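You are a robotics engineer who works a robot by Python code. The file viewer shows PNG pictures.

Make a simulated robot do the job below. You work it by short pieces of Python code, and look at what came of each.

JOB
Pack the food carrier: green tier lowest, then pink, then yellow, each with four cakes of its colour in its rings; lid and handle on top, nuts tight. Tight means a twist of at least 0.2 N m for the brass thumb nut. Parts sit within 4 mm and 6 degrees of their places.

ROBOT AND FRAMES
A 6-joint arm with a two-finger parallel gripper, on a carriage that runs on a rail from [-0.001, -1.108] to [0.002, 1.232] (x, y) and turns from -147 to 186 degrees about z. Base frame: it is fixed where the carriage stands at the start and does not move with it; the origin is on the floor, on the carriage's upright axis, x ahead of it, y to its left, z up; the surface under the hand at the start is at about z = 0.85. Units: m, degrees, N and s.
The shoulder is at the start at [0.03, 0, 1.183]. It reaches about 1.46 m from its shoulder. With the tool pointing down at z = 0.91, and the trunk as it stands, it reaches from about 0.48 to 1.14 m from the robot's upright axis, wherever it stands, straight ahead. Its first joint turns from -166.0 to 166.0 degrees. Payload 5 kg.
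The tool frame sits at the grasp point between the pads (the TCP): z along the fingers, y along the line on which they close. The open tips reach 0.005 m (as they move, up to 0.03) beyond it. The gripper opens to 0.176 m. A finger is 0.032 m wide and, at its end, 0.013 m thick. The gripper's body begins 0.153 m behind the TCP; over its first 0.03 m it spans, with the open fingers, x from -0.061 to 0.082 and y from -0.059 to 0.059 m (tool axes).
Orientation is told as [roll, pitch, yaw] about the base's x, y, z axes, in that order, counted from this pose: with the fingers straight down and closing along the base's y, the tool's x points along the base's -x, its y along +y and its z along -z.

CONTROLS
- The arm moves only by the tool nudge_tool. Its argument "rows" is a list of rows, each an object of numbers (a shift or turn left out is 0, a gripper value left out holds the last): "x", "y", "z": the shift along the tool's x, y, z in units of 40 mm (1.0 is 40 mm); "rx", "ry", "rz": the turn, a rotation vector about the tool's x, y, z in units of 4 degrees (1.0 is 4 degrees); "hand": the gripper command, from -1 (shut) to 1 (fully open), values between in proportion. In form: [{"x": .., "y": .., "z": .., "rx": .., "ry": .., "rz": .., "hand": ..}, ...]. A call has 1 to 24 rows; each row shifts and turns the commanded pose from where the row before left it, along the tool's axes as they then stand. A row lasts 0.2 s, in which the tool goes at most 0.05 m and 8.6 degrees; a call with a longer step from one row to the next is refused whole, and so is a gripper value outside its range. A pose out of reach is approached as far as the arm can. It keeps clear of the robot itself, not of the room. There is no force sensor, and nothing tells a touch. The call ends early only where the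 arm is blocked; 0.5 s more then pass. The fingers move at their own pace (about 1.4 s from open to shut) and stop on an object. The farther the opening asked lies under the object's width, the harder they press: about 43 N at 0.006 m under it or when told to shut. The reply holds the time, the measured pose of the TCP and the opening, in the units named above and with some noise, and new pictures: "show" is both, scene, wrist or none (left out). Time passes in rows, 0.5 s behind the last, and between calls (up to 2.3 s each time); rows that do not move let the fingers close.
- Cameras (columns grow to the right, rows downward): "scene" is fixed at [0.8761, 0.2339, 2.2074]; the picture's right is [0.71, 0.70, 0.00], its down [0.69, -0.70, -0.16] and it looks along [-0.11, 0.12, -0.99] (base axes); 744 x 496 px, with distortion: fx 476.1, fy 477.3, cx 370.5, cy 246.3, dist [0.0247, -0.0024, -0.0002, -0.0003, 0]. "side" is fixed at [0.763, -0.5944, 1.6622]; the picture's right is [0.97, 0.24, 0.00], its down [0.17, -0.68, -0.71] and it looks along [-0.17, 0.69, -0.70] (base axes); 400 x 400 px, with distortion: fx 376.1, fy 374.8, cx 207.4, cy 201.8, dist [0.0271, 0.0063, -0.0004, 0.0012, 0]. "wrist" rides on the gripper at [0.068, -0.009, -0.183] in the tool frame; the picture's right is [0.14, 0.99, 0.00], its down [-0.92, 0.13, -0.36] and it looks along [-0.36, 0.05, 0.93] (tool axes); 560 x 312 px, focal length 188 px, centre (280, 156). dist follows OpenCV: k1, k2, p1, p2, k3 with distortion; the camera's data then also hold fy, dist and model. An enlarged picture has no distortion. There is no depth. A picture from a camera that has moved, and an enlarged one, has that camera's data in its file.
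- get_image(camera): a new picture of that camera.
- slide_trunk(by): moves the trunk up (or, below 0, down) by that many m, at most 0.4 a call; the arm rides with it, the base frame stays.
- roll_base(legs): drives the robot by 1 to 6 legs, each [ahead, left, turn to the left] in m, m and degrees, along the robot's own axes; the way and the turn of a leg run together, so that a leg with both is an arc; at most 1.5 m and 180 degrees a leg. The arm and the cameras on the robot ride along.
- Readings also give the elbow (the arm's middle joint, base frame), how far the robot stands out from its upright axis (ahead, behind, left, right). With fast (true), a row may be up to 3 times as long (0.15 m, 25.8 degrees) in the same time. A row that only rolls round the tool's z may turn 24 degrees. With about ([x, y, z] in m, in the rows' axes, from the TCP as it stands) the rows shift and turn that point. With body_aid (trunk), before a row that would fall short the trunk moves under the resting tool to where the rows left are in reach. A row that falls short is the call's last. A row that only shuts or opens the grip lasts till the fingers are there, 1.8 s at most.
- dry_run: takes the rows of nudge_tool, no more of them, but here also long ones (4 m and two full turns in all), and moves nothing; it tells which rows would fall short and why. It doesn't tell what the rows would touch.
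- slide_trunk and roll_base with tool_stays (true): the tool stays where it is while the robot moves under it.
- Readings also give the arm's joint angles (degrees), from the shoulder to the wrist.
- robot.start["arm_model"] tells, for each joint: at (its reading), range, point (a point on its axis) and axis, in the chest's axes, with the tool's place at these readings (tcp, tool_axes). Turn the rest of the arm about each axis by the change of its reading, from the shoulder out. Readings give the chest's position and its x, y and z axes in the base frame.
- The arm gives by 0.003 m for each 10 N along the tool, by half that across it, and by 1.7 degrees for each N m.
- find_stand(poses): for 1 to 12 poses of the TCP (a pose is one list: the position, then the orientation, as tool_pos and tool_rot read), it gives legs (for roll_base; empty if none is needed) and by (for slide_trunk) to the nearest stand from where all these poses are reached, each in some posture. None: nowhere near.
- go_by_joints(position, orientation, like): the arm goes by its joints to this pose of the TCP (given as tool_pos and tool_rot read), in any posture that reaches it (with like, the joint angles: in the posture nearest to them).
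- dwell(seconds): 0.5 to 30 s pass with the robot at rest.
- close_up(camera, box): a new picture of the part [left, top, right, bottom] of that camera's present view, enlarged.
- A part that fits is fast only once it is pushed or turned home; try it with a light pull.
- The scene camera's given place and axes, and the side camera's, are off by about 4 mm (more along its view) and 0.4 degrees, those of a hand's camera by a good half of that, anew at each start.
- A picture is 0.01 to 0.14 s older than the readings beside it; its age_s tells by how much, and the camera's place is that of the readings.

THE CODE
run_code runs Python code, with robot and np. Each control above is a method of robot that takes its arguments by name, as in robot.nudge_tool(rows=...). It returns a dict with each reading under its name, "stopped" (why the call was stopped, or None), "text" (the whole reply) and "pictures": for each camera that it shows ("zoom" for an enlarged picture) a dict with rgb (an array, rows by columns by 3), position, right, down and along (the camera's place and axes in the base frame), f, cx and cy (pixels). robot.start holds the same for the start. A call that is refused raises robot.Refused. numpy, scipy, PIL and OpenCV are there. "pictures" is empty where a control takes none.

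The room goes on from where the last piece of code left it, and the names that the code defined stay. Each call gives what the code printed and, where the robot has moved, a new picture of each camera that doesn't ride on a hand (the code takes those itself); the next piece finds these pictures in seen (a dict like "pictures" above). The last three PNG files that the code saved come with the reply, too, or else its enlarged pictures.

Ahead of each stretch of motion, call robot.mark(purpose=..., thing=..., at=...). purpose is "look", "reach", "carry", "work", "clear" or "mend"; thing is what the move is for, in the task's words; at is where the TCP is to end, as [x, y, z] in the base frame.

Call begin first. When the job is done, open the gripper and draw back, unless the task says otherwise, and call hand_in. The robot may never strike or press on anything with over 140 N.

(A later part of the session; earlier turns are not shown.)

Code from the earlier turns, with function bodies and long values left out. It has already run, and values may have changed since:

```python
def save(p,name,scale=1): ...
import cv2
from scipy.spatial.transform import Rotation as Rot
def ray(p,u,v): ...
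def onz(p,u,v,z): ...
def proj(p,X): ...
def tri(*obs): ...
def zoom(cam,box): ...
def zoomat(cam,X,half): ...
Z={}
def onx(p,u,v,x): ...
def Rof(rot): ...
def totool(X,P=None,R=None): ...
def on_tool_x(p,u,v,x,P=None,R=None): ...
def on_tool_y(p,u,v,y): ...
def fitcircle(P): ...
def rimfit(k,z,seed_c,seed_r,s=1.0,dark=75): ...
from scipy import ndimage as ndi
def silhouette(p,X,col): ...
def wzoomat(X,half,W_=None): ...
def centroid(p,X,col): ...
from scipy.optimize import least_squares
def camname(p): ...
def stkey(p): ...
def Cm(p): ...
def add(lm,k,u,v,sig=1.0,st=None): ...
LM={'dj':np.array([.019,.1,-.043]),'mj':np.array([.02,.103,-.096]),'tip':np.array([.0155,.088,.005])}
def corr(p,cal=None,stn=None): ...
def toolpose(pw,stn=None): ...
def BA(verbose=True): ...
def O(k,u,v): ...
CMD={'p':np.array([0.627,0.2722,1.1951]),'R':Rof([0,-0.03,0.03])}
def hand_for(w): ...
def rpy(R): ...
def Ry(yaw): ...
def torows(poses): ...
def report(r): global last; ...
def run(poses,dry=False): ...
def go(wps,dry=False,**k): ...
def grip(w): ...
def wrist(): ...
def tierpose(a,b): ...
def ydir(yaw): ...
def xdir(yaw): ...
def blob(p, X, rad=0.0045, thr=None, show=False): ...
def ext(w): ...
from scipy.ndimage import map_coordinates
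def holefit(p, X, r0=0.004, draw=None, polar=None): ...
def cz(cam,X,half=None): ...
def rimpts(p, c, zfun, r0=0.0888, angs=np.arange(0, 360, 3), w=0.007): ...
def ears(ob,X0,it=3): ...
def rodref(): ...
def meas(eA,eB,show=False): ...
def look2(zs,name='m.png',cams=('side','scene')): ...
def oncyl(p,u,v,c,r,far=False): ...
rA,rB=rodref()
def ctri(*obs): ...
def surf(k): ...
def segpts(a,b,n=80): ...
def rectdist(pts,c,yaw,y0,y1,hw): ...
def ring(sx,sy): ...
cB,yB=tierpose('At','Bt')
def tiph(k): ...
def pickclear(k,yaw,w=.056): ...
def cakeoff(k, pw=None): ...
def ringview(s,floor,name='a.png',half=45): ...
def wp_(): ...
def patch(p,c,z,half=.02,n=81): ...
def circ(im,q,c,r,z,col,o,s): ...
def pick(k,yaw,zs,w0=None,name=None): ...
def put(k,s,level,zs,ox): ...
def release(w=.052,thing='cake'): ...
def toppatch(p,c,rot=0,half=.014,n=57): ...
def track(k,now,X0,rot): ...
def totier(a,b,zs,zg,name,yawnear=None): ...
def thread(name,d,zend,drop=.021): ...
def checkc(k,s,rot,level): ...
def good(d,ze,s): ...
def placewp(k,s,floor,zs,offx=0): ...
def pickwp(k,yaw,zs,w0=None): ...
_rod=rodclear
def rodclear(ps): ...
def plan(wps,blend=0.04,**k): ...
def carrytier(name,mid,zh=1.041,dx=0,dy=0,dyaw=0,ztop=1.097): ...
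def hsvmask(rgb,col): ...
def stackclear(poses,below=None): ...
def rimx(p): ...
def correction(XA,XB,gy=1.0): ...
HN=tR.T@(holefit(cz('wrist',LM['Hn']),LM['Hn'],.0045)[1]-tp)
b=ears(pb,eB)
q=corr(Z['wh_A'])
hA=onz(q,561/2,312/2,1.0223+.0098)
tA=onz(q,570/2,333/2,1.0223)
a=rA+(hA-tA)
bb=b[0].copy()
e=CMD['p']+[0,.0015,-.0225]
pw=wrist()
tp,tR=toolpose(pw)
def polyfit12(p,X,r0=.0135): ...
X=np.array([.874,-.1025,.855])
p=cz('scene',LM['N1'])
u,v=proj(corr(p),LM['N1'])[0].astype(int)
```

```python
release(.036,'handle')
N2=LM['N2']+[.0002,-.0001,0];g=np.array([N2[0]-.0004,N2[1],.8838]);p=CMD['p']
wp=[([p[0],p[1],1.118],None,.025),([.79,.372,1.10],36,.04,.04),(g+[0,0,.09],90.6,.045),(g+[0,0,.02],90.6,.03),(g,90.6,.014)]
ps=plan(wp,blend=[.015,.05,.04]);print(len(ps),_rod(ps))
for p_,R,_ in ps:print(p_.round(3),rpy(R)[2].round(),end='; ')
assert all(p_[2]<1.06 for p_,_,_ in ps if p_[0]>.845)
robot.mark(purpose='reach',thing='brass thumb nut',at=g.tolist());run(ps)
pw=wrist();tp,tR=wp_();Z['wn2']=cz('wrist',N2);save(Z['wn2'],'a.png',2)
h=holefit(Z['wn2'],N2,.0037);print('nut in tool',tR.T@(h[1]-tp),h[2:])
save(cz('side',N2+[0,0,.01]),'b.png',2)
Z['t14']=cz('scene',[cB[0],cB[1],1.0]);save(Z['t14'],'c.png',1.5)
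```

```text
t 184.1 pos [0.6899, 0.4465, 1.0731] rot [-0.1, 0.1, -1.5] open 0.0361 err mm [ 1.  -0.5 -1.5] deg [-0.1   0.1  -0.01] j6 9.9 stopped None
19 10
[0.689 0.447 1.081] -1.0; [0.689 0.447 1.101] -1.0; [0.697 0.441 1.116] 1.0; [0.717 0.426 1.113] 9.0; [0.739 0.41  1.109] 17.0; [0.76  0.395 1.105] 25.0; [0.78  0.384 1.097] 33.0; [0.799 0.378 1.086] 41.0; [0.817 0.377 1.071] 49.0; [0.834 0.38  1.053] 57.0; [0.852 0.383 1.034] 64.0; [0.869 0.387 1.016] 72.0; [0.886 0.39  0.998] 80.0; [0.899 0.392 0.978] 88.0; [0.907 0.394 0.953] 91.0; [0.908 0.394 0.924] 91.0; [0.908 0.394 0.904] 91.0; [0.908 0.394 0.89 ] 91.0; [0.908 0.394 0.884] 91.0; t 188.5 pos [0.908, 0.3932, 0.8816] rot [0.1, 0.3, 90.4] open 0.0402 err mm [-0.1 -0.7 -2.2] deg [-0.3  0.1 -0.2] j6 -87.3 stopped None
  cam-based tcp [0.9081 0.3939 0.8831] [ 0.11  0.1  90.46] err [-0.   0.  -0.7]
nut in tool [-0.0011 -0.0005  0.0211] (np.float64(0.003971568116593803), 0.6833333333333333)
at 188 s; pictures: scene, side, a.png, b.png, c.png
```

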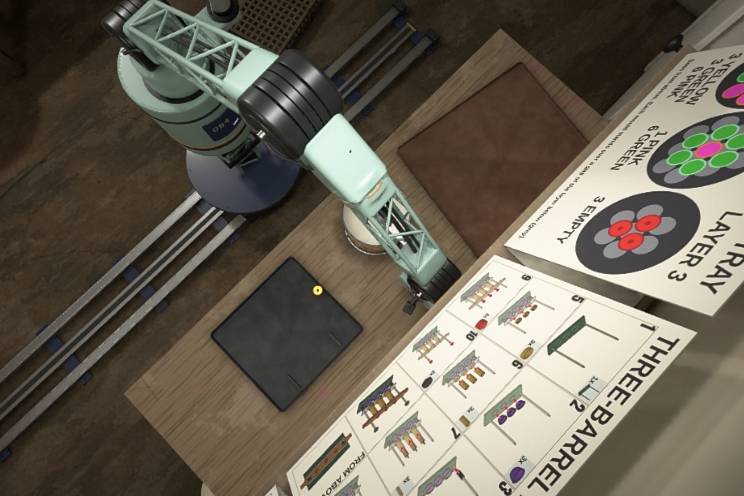

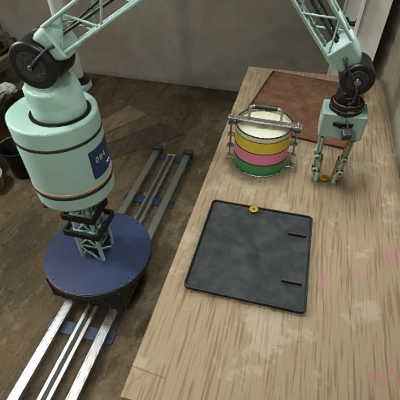

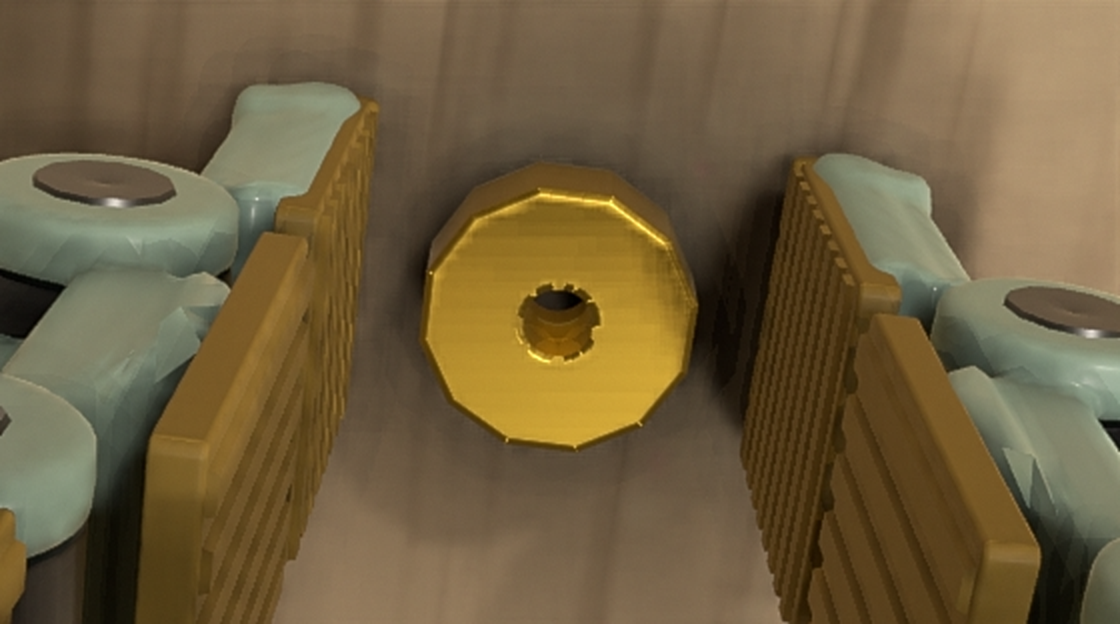

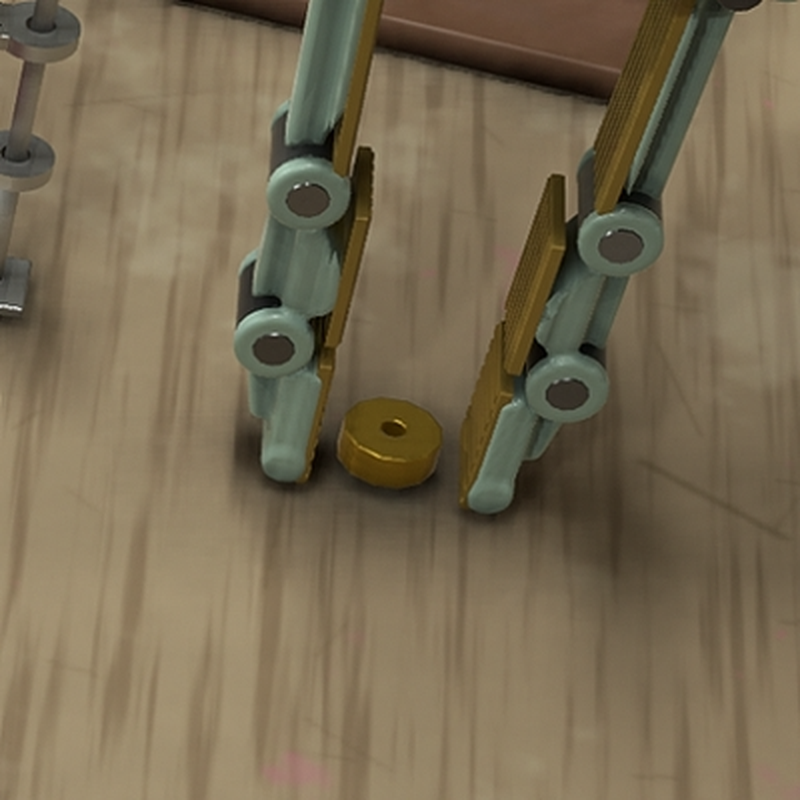

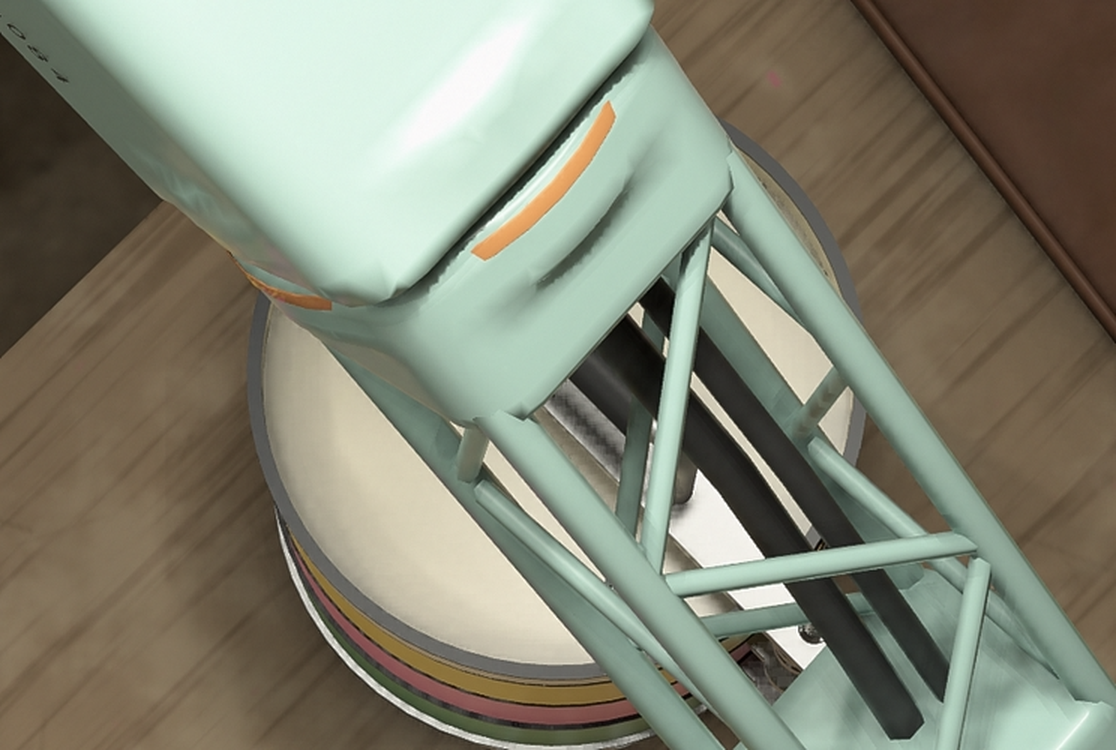

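```python
def nutintool(pw=None,z0=.021):
    pw=pw or wrist();tp,tR=toolpose(pw);X=tp+tR@[0,0,z0];p=cz('wrist',X);q=corr(p)
    return p,q,tp,tR
def nutfit(p,pix,tp,tR,R_=None):
    # pix: corners of the top face picked in the 2x picture
    q=corr(p);out=[]
    for z in(.019,.021,.023):
        P=[]
        for u,v in pix:
            o,d=ray(q,u/2,v/2);o=tR.T@(o-tp);d=tR.T@d;P.append(o+d*(z-o[2])/d[2])
        c,r_,e=fitcircle(P);out.append((z,(c*1000).round(2),round(r_*1000,2),round(e*1000,2)))
    return out
print(nutfit(Z['wn2'],[(541,190),(612,198),(669,243),(694,305),(640,425),(576,449),(508,440),(430,272)],tp,tR))
print('scene corner radius',12.55/np.cos(np.pi/12))
p=CMD['p']+[0,.0008,0]
robot.mark(purpose='reach',thing='brass thumb nut',at=p.tolist())
run([(p,CMD['R'],.034),(p,CMD['R'],0.)]+[(p,CMD['R'],0.)])
pw=wrist();tp,tR=wp_();Z['wn2g']=cz('wrist',tp+tR@[0,0,.021]);save(Z['wn2g'],'a.png',2)
h=holefit(Z['wn2g'],tp+tR@[0,0,.021],.0037);print('nut in tool',tR.T@(h[1]-tp),h[2:])
X=rB.copy();X[2]=1.01;Z['sB14']=cz('side',X);save(Z['sB14'],'b.png',2)
```

```text
[(0.019, array([-0.34, -0.56]), np.float64(13.03), np.float64(0.11)), (0.021, array([-1.01, -0.48]), np.float64(13.16), np.float64(0.11)), (0.023, array([-1.67, -0.4 ]), np.float64(13.29), np.float64(0.11))]
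scene corner radius 12.992716064146542
t 189.6 pos [0.9085, 0.3956, 0.882] rot [0.1, 0.3, 90.4] open 0.0259 err mm [ 0.4  0.9 -1.8] deg [-0.3  0.1 -0.2] j6 -87.2 stopped None
  cam-based tcp [0.909  0.3936 0.8833] [ 0.14  0.13 90.45] err [ 0.9 -1.  -0.5]
nut in tool [-0.0001  0.0006  0.021 ] (np.float64(0.0040024317144398), 0.6166666666666667)
at 190 s; pictures: scene, side, a.png, b.png
```

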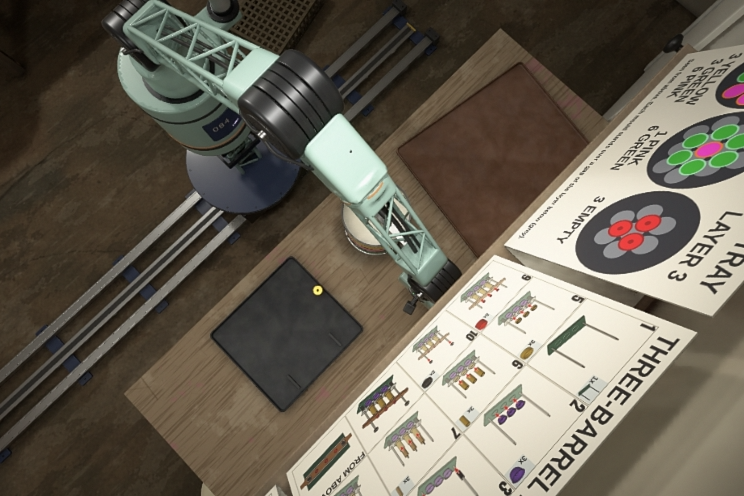

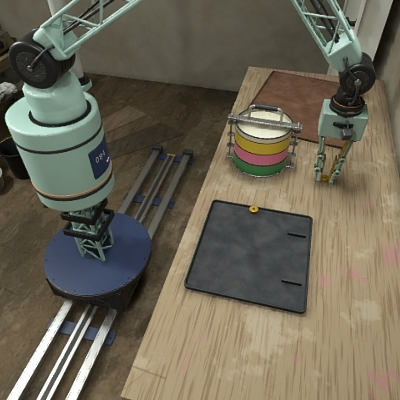

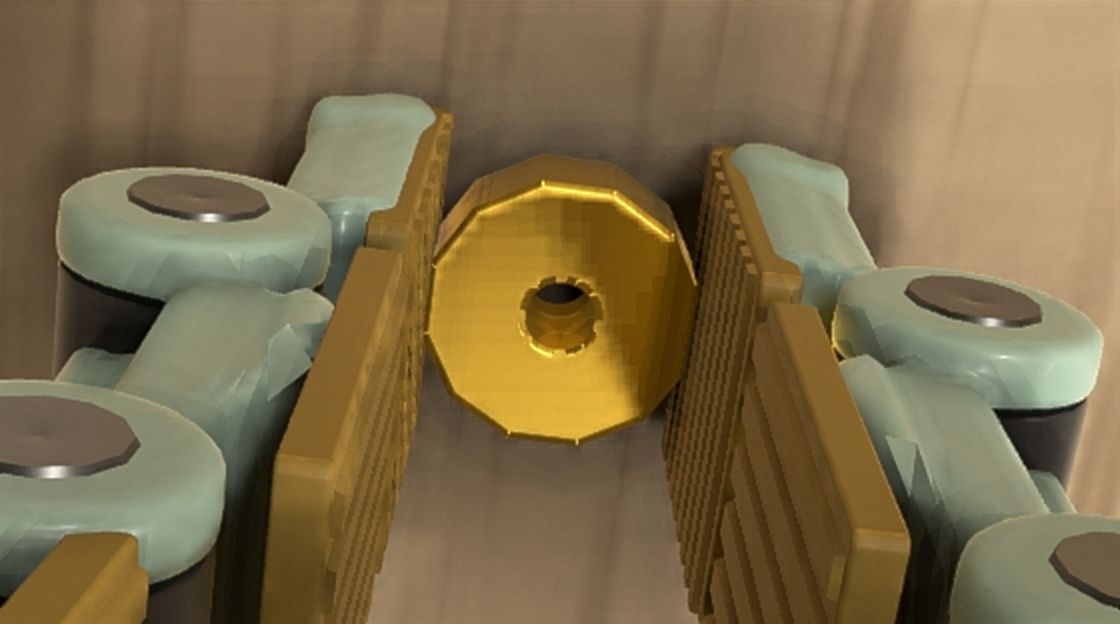

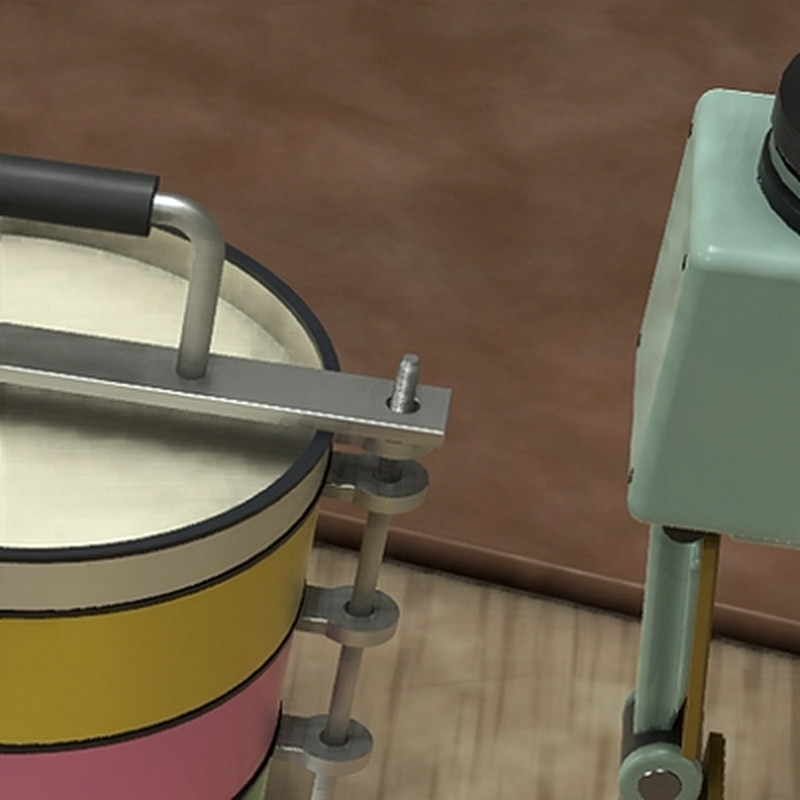

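```python
p=CMD['p'];YS=166
t=np.array([rB[0]-.002,rB[1],1.112])
wp=[([p[0],p[1],.965],96,.035),([.85,.41,1.045],135,.04),(t,YS,.03)]
ps=plan(wp,blend=[.04,.04]);print(len(ps))
for p_,R,_ in ps:print(p_.round(3),rpy(R)[2].round(),end='; ')
assert all(p_[2]<1.06 for p_,_,_ in ps if p_[0]>.845)
go(wp,dry=True,blend=[.04,.04])
robot.mark(purpose='carry',thing='brass thumb nut',at=t.tolist());run(ps)
pw=wrist();tp,tR=wp_();Z['wB1']=cz('wrist',rB,30);save(Z['wB1'],'a.png',2);save(pw,'b.png',2);WB1=pw
```

```text
14
[0.908 0.395 0.89 ] 91.0; [0.908 0.395 0.909] 92.0; [0.907 0.395 0.939] 94.0; [0.901 0.397 0.968] 98.0; [0.893 0.399 0.985] 106.0; [0.882 0.402 1.001] 114.0; [0.87  0.405 1.017] 121.0; [0.858 0.409 1.033] 129.0; [0.846 0.414 1.049] 137.0; [0.832 0.421 1.066] 145.0; [0.818 0.429 1.083] 153.0; [0.805 0.437 1.099] 160.0; [0.796 0.442 1.109] 165.0; [0.794 0.443 1.112] 166.0; 14 every row is in reach
t 192.9 pos [0.7933, 0.4428, 1.1122] rot [-0.1, -0.1, 166.0] open 0.0259 err mm [-0.3 -0.5  0.2] deg [ 0.12  0.07 -0.  ] j6 -159.3 stopped None
  cam-based tcp [0.7921 0.4425 1.1108] [ -0.01  -0.2  166.24] err [-1.5 -0.8 -1.2]
at 193 s; pictures: scene, side, a.png, b.png
```

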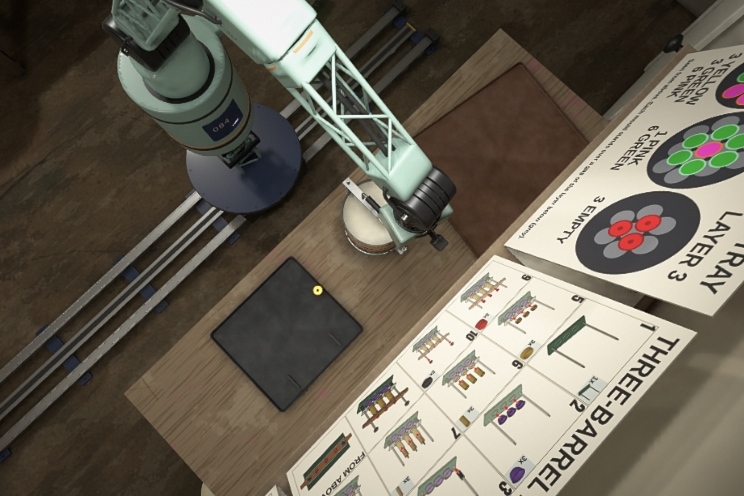

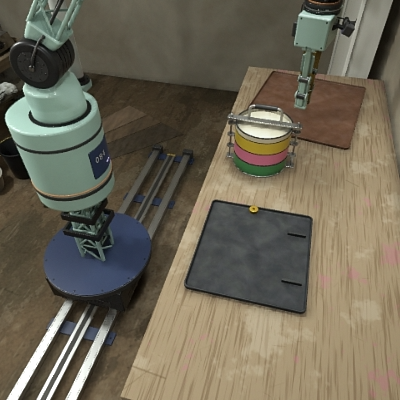

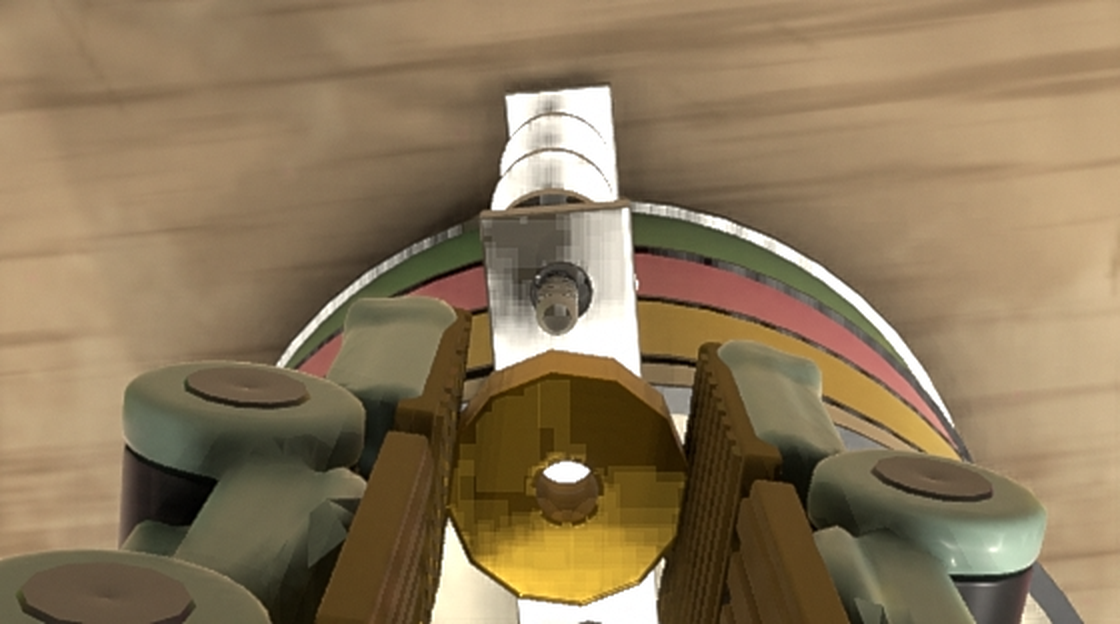

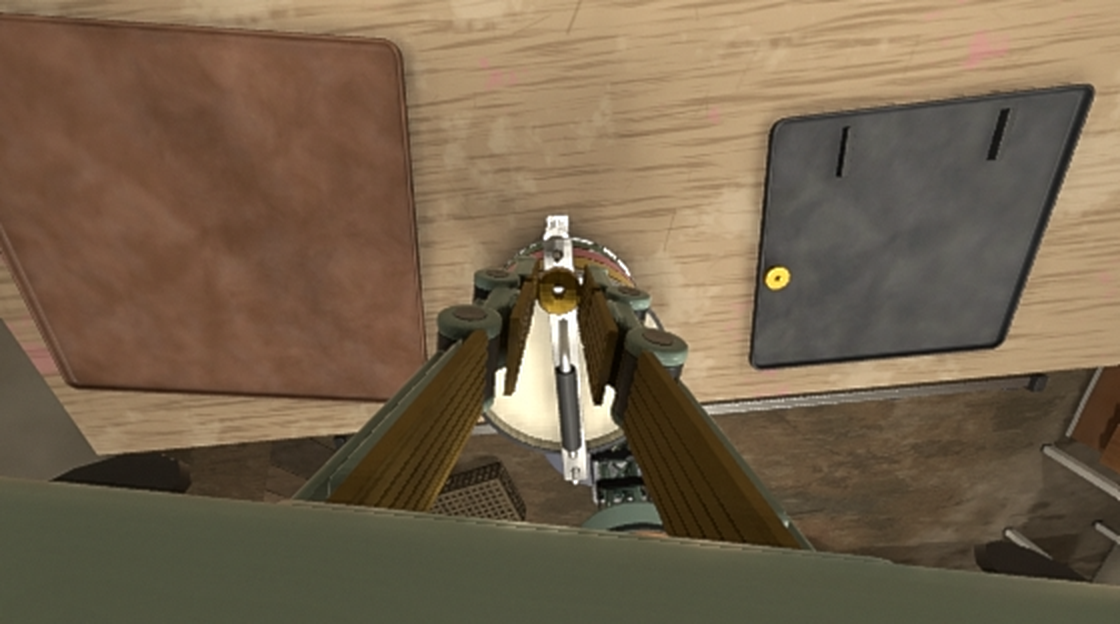

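```python
q=corr(Z['wB1']);ZBAR=1.0093
tip=onz(q,557/2,318/2,1.0223);cs=[onz(q,481/2,219/2,ZBAR),onz(q,630/2,207/2,ZBAR)]
CB=[c-tip for c in cs];print('tip vs map',(tip-rB)*1000,'corners',np.array(CB)*1000)
NUT=np.array([.0002,.0005,.0202])
def nuthole(pw):
    tp,tR=toolpose(pw);X=tp+tR@[0,0,.0202];h=holefit(cz('wrist',X),X,.0037);return tR.T@(h[1]-tp),h[2:]
print('nut',nuthole(WB1))
nb=tp+tR@[NUT[0],NUT[1],.0322];d=tip-nb;print('rod - nut',d*1000)
Z['tA15']=cz('scene',rA);save(Z['tA15'],'c.png',1.5)
p=CMD['p']+[d[0],d[1],0];p[2]=1.0597
robot.mark(purpose='carry',thing='brass thumb nut',at=p.tolist())
go([([p[0],p[1],1.085],None,.02),(p,None,.012)],blend=.01,acc=.008)
pw=wrist();tp,tR=wp_();Z['wB2']=cz('wrist',rB+[.004,0,0]);save(Z['wB2'],'a.png',2);WB2=pw
Z['sB2']=cz('side',rB);save(Z['sB2'],'b.png',2)
print([proj(corr(Z['wB2']),tip+c)[0]*2 for c in CB])
```

```text
tip vs map [-0.9001  0.4462 -0.0472] corners [[ 12.4655   9.7735 -13.    ]
 [ 11.9853 -11.7221 -13.    ]]
nut (array([-0.0008, -0.0006,  0.0202]), (np.float64(0.004281644885302605), 0.5166666666666667))
rod - nut [  2.6794   1.7562 -56.3219]
t 194.3 pos [0.796, 0.4444, 1.0591] rot [-0.2, 0.2, 166.0] open 0.0259 err mm [-0.3 -0.7 -0.6] deg [ 0.15 -0.24  0.  ] j6 -159.1 stopped None
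  cam-based tcp [0.795  0.4444 1.0588] [ -0.14   0.06 166.07] err [-1.3 -0.7 -0.9]
[array([456.4345, 219.1788]), array([659.1599, 202.6471])]
at 194 s; pictures: scene, side, c.png, a.png, b.png
```

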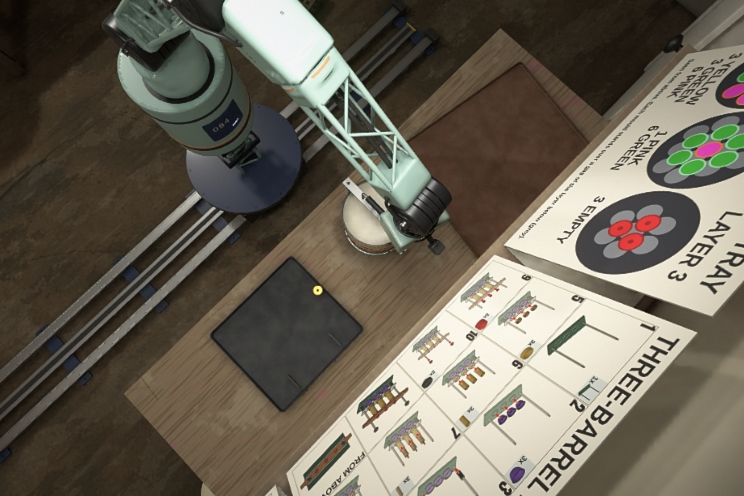

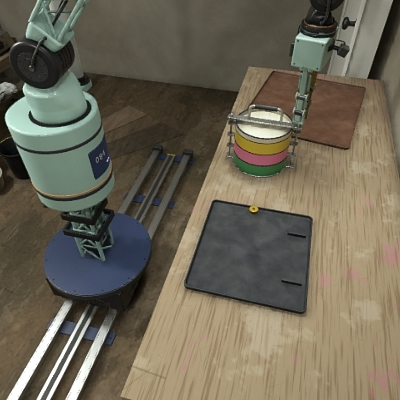

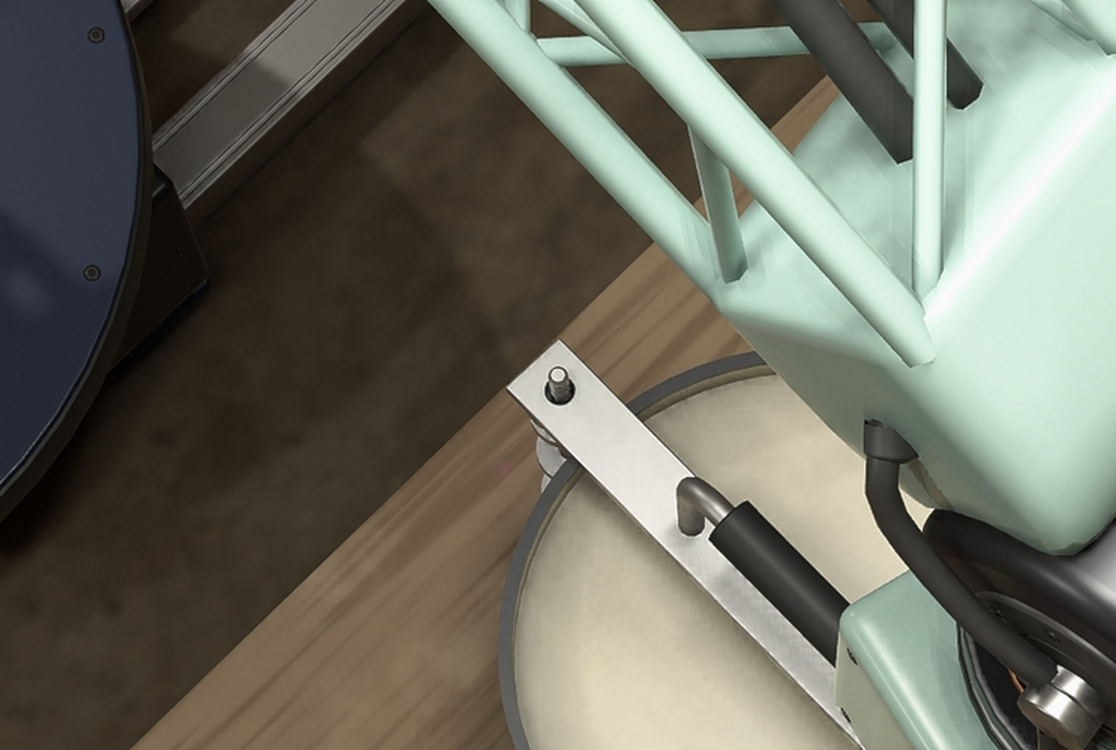

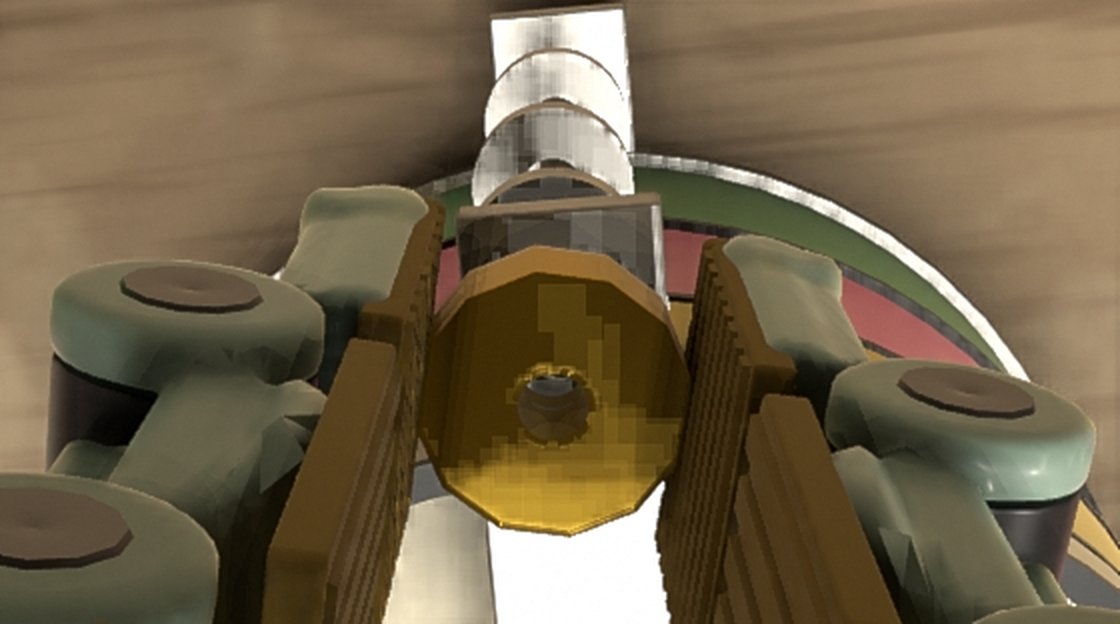

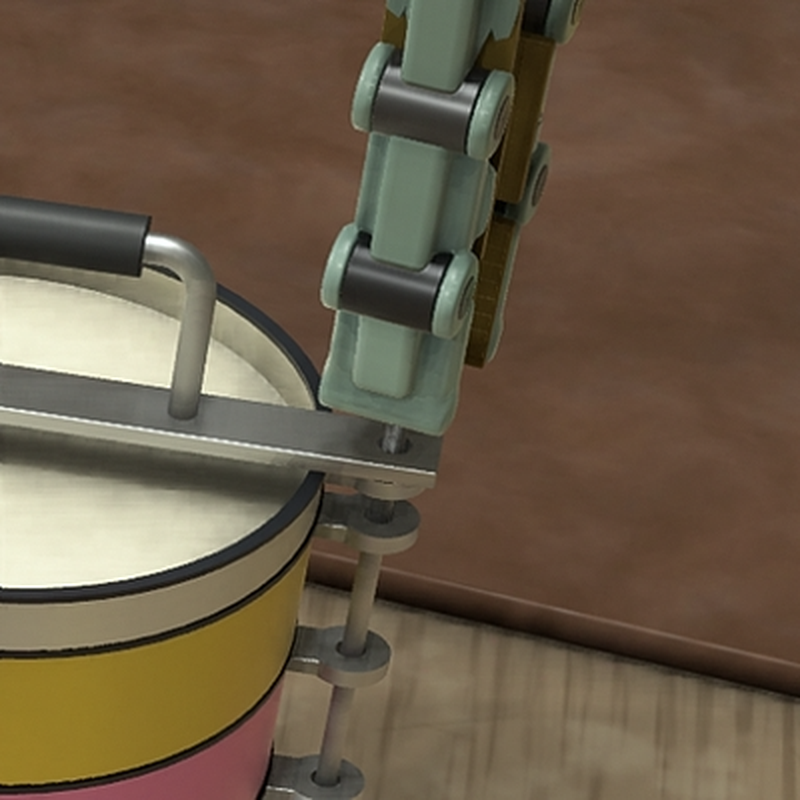

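```python
q=corr(Z['wB2']);tip2=np.mean([onz(q,u/2,v/2,ZBAR)-c for (u,v),c in zip([(458,221),(661,205)],CB)],0)
print(nutfit(Z['wB2'],[(541,273),(610,282),(689,381),(569,534),(500,526),(420,430)],tp,tR))
o,d=ray(q,555/2,404/2);o=tR.T@(o-tp);d=tR.T@d;NUT=o+d*(.0202-o[2])/d[2];print(NUT)
nb=tp+tR@[NUT[0],NUT[1],.0322];print('rod - nut',(tip2-nb)*1000)
```

```text
[(0.019, array([0.36, 0.07]), np.float64(13.09), np.float64(0.14)), (0.021, array([-0.29,  0.16]), np.float64(13.22), np.float64(0.14)), (0.023, array([-0.95,  0.25]), np.float64(13.35), np.float64(0.14))]
[0.0002 0.0002 0.0202]
rod - nut [-0.7552 -0.6508 -4.3251]
at 194 s; pictures: none, as the robot has not moved
```

```python
p=CMD['p']+[-.0006,-.0005,-.0085]
robot.mark(purpose='carry',thing='brass thumb nut',at=p.tolist())
go([(CMD['p']+[-.0006,-.0005,-.002],None,.002),(p,None,.0025)],blend=0,acc=.003)
pw=wrist();tp,tR=wp_();Z['wB3']=cz('wrist',rB+[.004,0,0]);save(Z['wB3'],'a.png',2)
Z['sB3']=cz('side',rB);save(Z['sB3'],'b.png',2)
def shift(a,b,box):
    x0,y0,x1,y1=box;A=np.asarray(a['rgb']).astype('float32').mean(2);B=np.asarray(b['rgb']).astype('float32').mean(2)
    A=cv2.resize(A,None,fx=4,fy=4,interpolation=cv2.INTER_CUBIC);B=cv2.resize(B,None,fx=4,fy=4,interpolation=cv2.INTER_CUBIC)
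    m=cv2.matchTemplate(B,A[4*y0:4*y1,4*x0:4*x1],cv2.TM_CCOEFF_NORMED);_,s,_,l=cv2.minMaxLoc(m);return np.array([l[0]/4-x0,l[1]/4-y0]),round(s,3)
print('finger shift px',shift(Z['sB2'],Z['sB3'],(172,30,245,170)),'px per mm down',proj(corr(Z['sB2']),rB+[0,0,.05])[0]-proj(corr(Z['sB2']),rB+[0,0,.051])[0])
```

```text
t 195.5 pos [0.7955, 0.4451, 1.0503] rot [-0.1, 0.2, 166.0] open 0.0246 err mm [-0.2  0.5 -0.9] deg [ 0.05 -0.22  0.  ] j6 -159.1 stopped None
  cam-based tcp [0.7951 0.4455 1.0499] [ -0.08  -0.02 166.15] err [-0.6  0.9 -1.3]
finger shift px (array([-2.5, 15. ]), 0.971) px per mm down [-0.3483  1.7518]
at 196 s; pictures: scene, side, a.png, b.png
```

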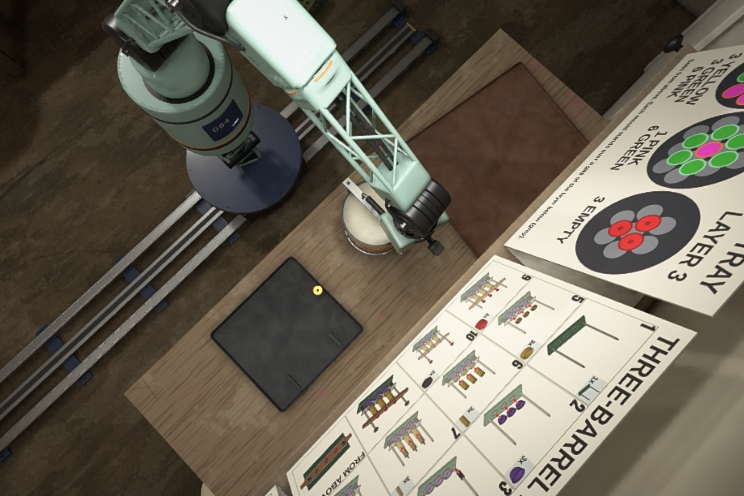

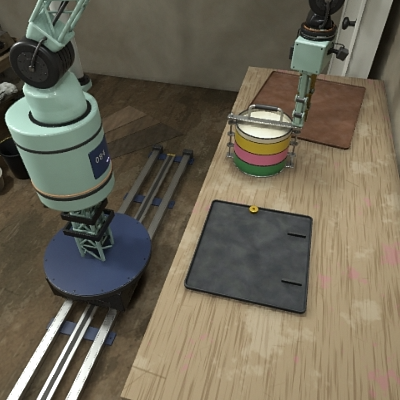

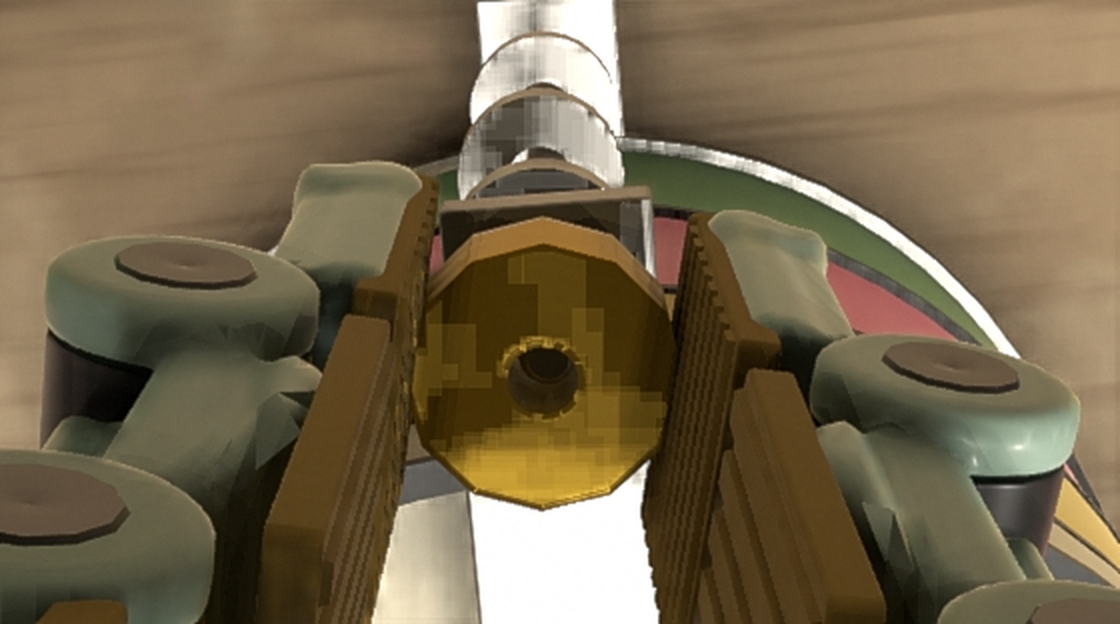

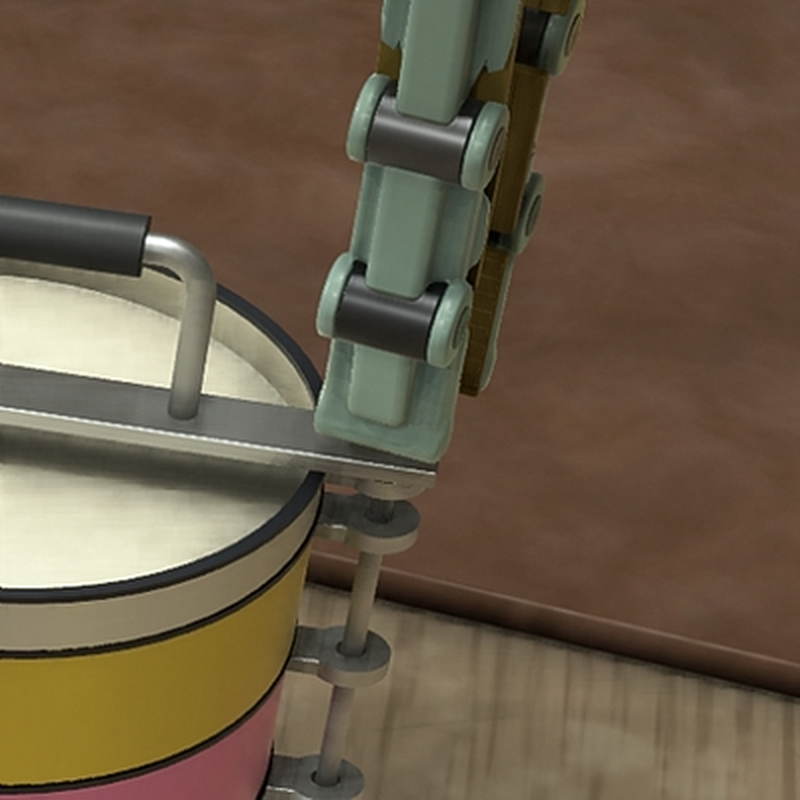

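```python
def spin(steps,hand=None):
    # steps: (degrees clockwise, metres down) per row
    p=CMD['p'].copy();R=CMD['R'].copy();ps=[]
    for a,dz in steps:
        p=p-[0,0,dz];R=R@Rot.from_rotvec([0,0,np.radians(a)]).as_matrix();ps.append((p,R,hand))
    rows=[]
    for a,dz in steps:
        row={'rz':a/4}
        if dz:row['z']=dz/.04
        if hand is not None:row['hand']=hand_for(hand)
        rows.append(row)
    r=robot.nudge_tool(rows=rows);CMD['p'],CMD['R']=p,R;report(r)
    if r['stopped']:print(r['text'])
    return r
def nutview(name='a.png'):
    pw=wrist();tp,tR=wp_();p=cz('wrist',tp+tR@[0,0,.0202]);save(p,name,2);return p,tp,tR
robot.mark(purpose='work',thing='brass thumb nut',at=(CMD['p']-[0,0,.0015]).tolist())
spin([(4,.0005),(8,.0005),(8,.0005),(16,0),(22,0),(20,0),(12,0)])
Z['wB4'],tp,tR=nutview()
Z['sB4']=cz('side',rB);save(Z['sB4'],'b.png',2)
```

```text
t 197.4 pos [0.7962, 0.4441, 1.0479] rot [-0.2, 0.0, 76.3] open 0.0246 err mm [ 0.5 -0.5 -1.8] deg [-0.05 -0.19  0.3 ] j6 -69.3 stopped None
  cam-based tcp [0.797  0.4441 1.0489] [-0.04 -0.13 76.37] err [ 1.3 -0.5 -0.8]
at 197 s; pictures: scene, side, a.png, b.png
```

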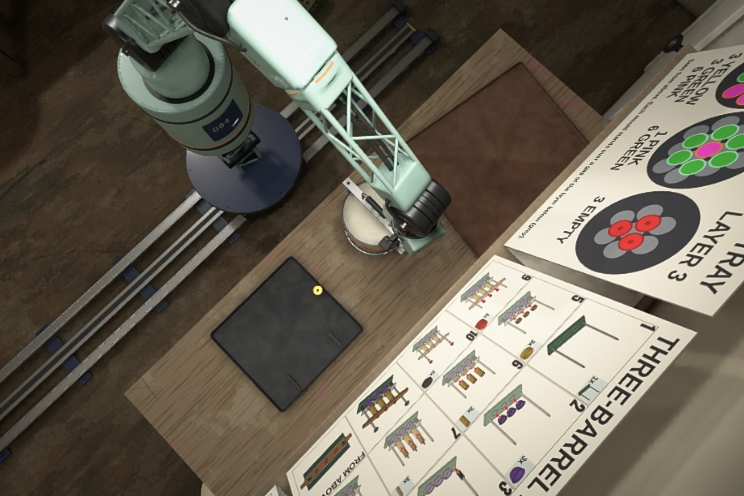

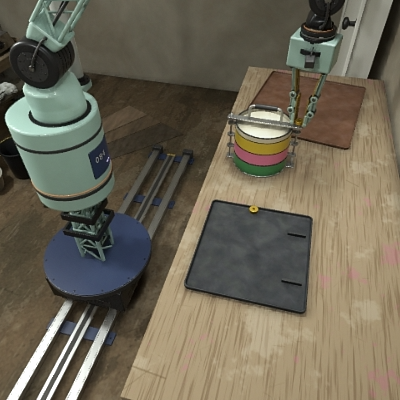

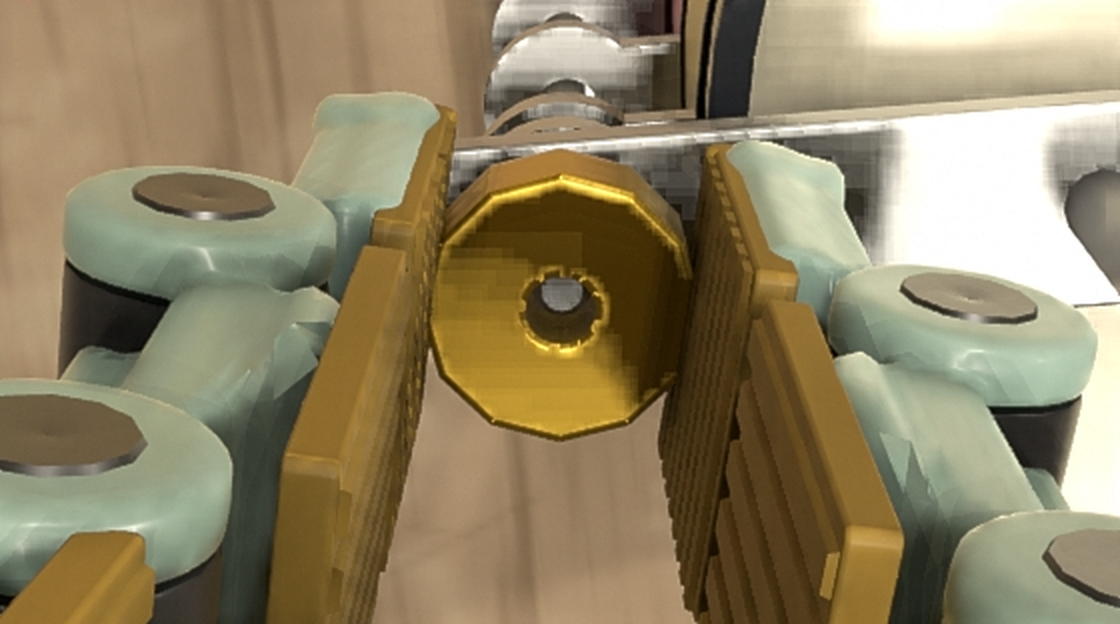

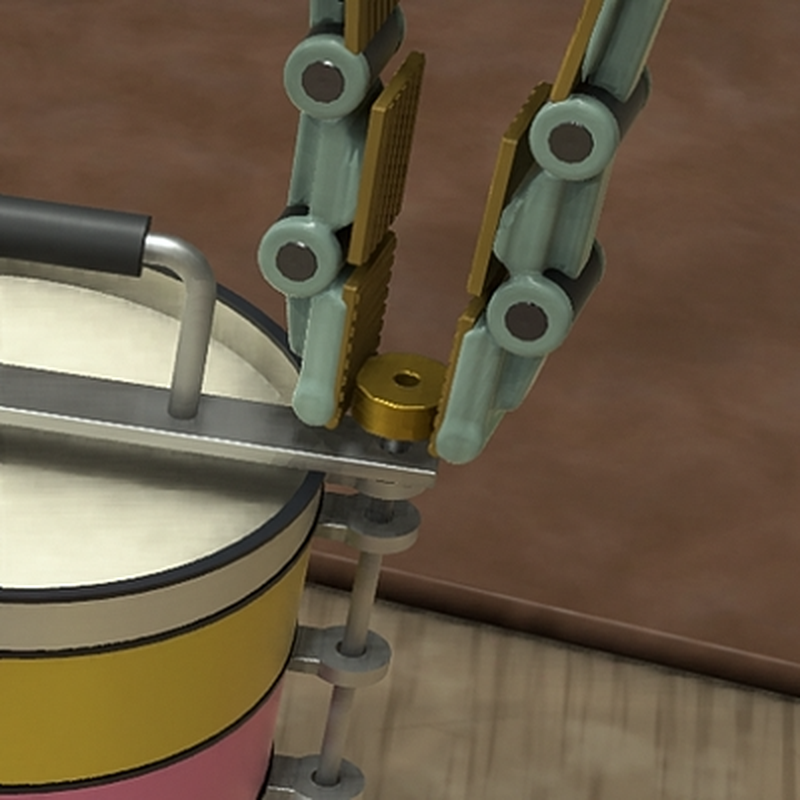

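```python
def onaxis(p,u,v,c):
    o,d=ray(corr(p),u,v);t=((np.array(c)[:2]-o[:2])@d[:2])/(d[:2]@d[:2]);X=o+t*d;return X,(X-c)[:2]*1000
print('nut top',onaxis(Z['sB4'],406/2,379/2,rB))
print('nut foot',oncyl(Z['sB4'],392/2,441/2,rB,.0132))
print('bar hole',onaxis(Z['sB14'],403/2,405/2,rB),'rod tip',onaxis(Z['sB14'],410/2,359/2,rB))
def crop(p,X,w=45,s=8,g=1.3):
    u,v=proj(corr(p),X)[0].astype(int);return np.clip(cv2.resize(np.asarray(p['rgb'])[v-w:v+w,u-w:u+w].astype('uint8'),None,fx=s,fy=s,interpolation=cv2.INTER_CUBIC)*g,0,255)
save({'rgb':crop(Z['sB4'],rB-[0,0,.005])},'a.png')
```

```text
nut top (array([0.7959, 0.4433, 1.0286]), array([ 0.2558, -0.0079]))
nut foot [0.7951 0.4301 1.018 ]
bar hole (array([0.7963, 0.4433, 1.0085]), array([ 0.7066, -0.022 ])) rod tip (array([0.7958, 0.4433, 1.0225]), array([ 0.1608, -0.0049]))
at 197 s; pictures: a.png
```

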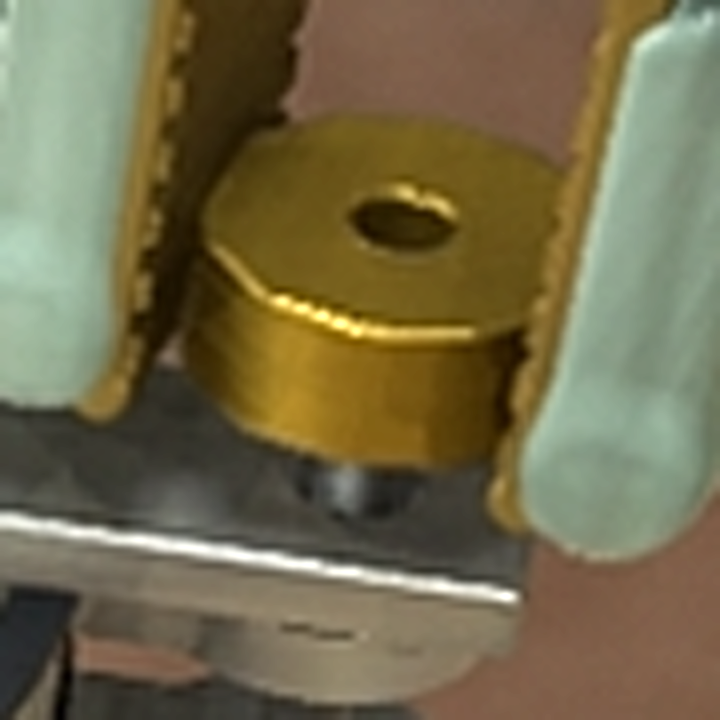

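```python
def prof(total,vmax=20,a=7):
    n=1
    while True:
        v=np.minimum(vmax,a*np.minimum(np.arange(1,n+1),np.arange(n,0,-1)))
        if v.sum()>=abs(total):return v*total/v.sum()
        n+=1
def screw(total,dz,hand=None,vmax=20):
    v=prof(total,vmax);rows=[]
    for a in v:
        row={'rz':float(a/4)}
        if dz:row['z']=float(dz*a/total/.04)
        if hand is not None:row['hand']=hand_for(hand)
        rows.append(row)
    try: r=robot.nudge_tool(rows=rows)
    except robot.Refused as e:
        print('refused as plain rows:',str(e)[:120]);r=robot.nudge_tool(rows=rows,fast=True)
    CMD['p']=CMD['p']-[0,0,dz];CMD['R']=CMD['R']@Rot.from_rotvec([0,0,np.radians(total)]).as_matrix();report(r)
    if r['stopped']:print(r['text'])
    return r
robot.mark(purpose='work',thing='brass thumb nut',at=(CMD['p']-[0,0,.003]).tolist())
screw(234,.003)
Z['wB5'],tp,tR=nutview()
Z['sB5']=cz('side',rB);save(Z['sB5'],'b.png',2)
```

```text
t 200.9 pos [0.7953, 0.444, 1.047] rot [0.0, 0.0, -157.8] open 0.0246 err mm [-0.4 -0.6  0.3] deg [0.  0.  0.2] j6 164.6 stopped None
  cam-based tcp [0.7939 0.4434 1.0466] [   0.02   -0.06 -157.66] err [-1.8 -1.2 -0.1]
at 201 s; pictures: scene, side, a.png, b.png
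```

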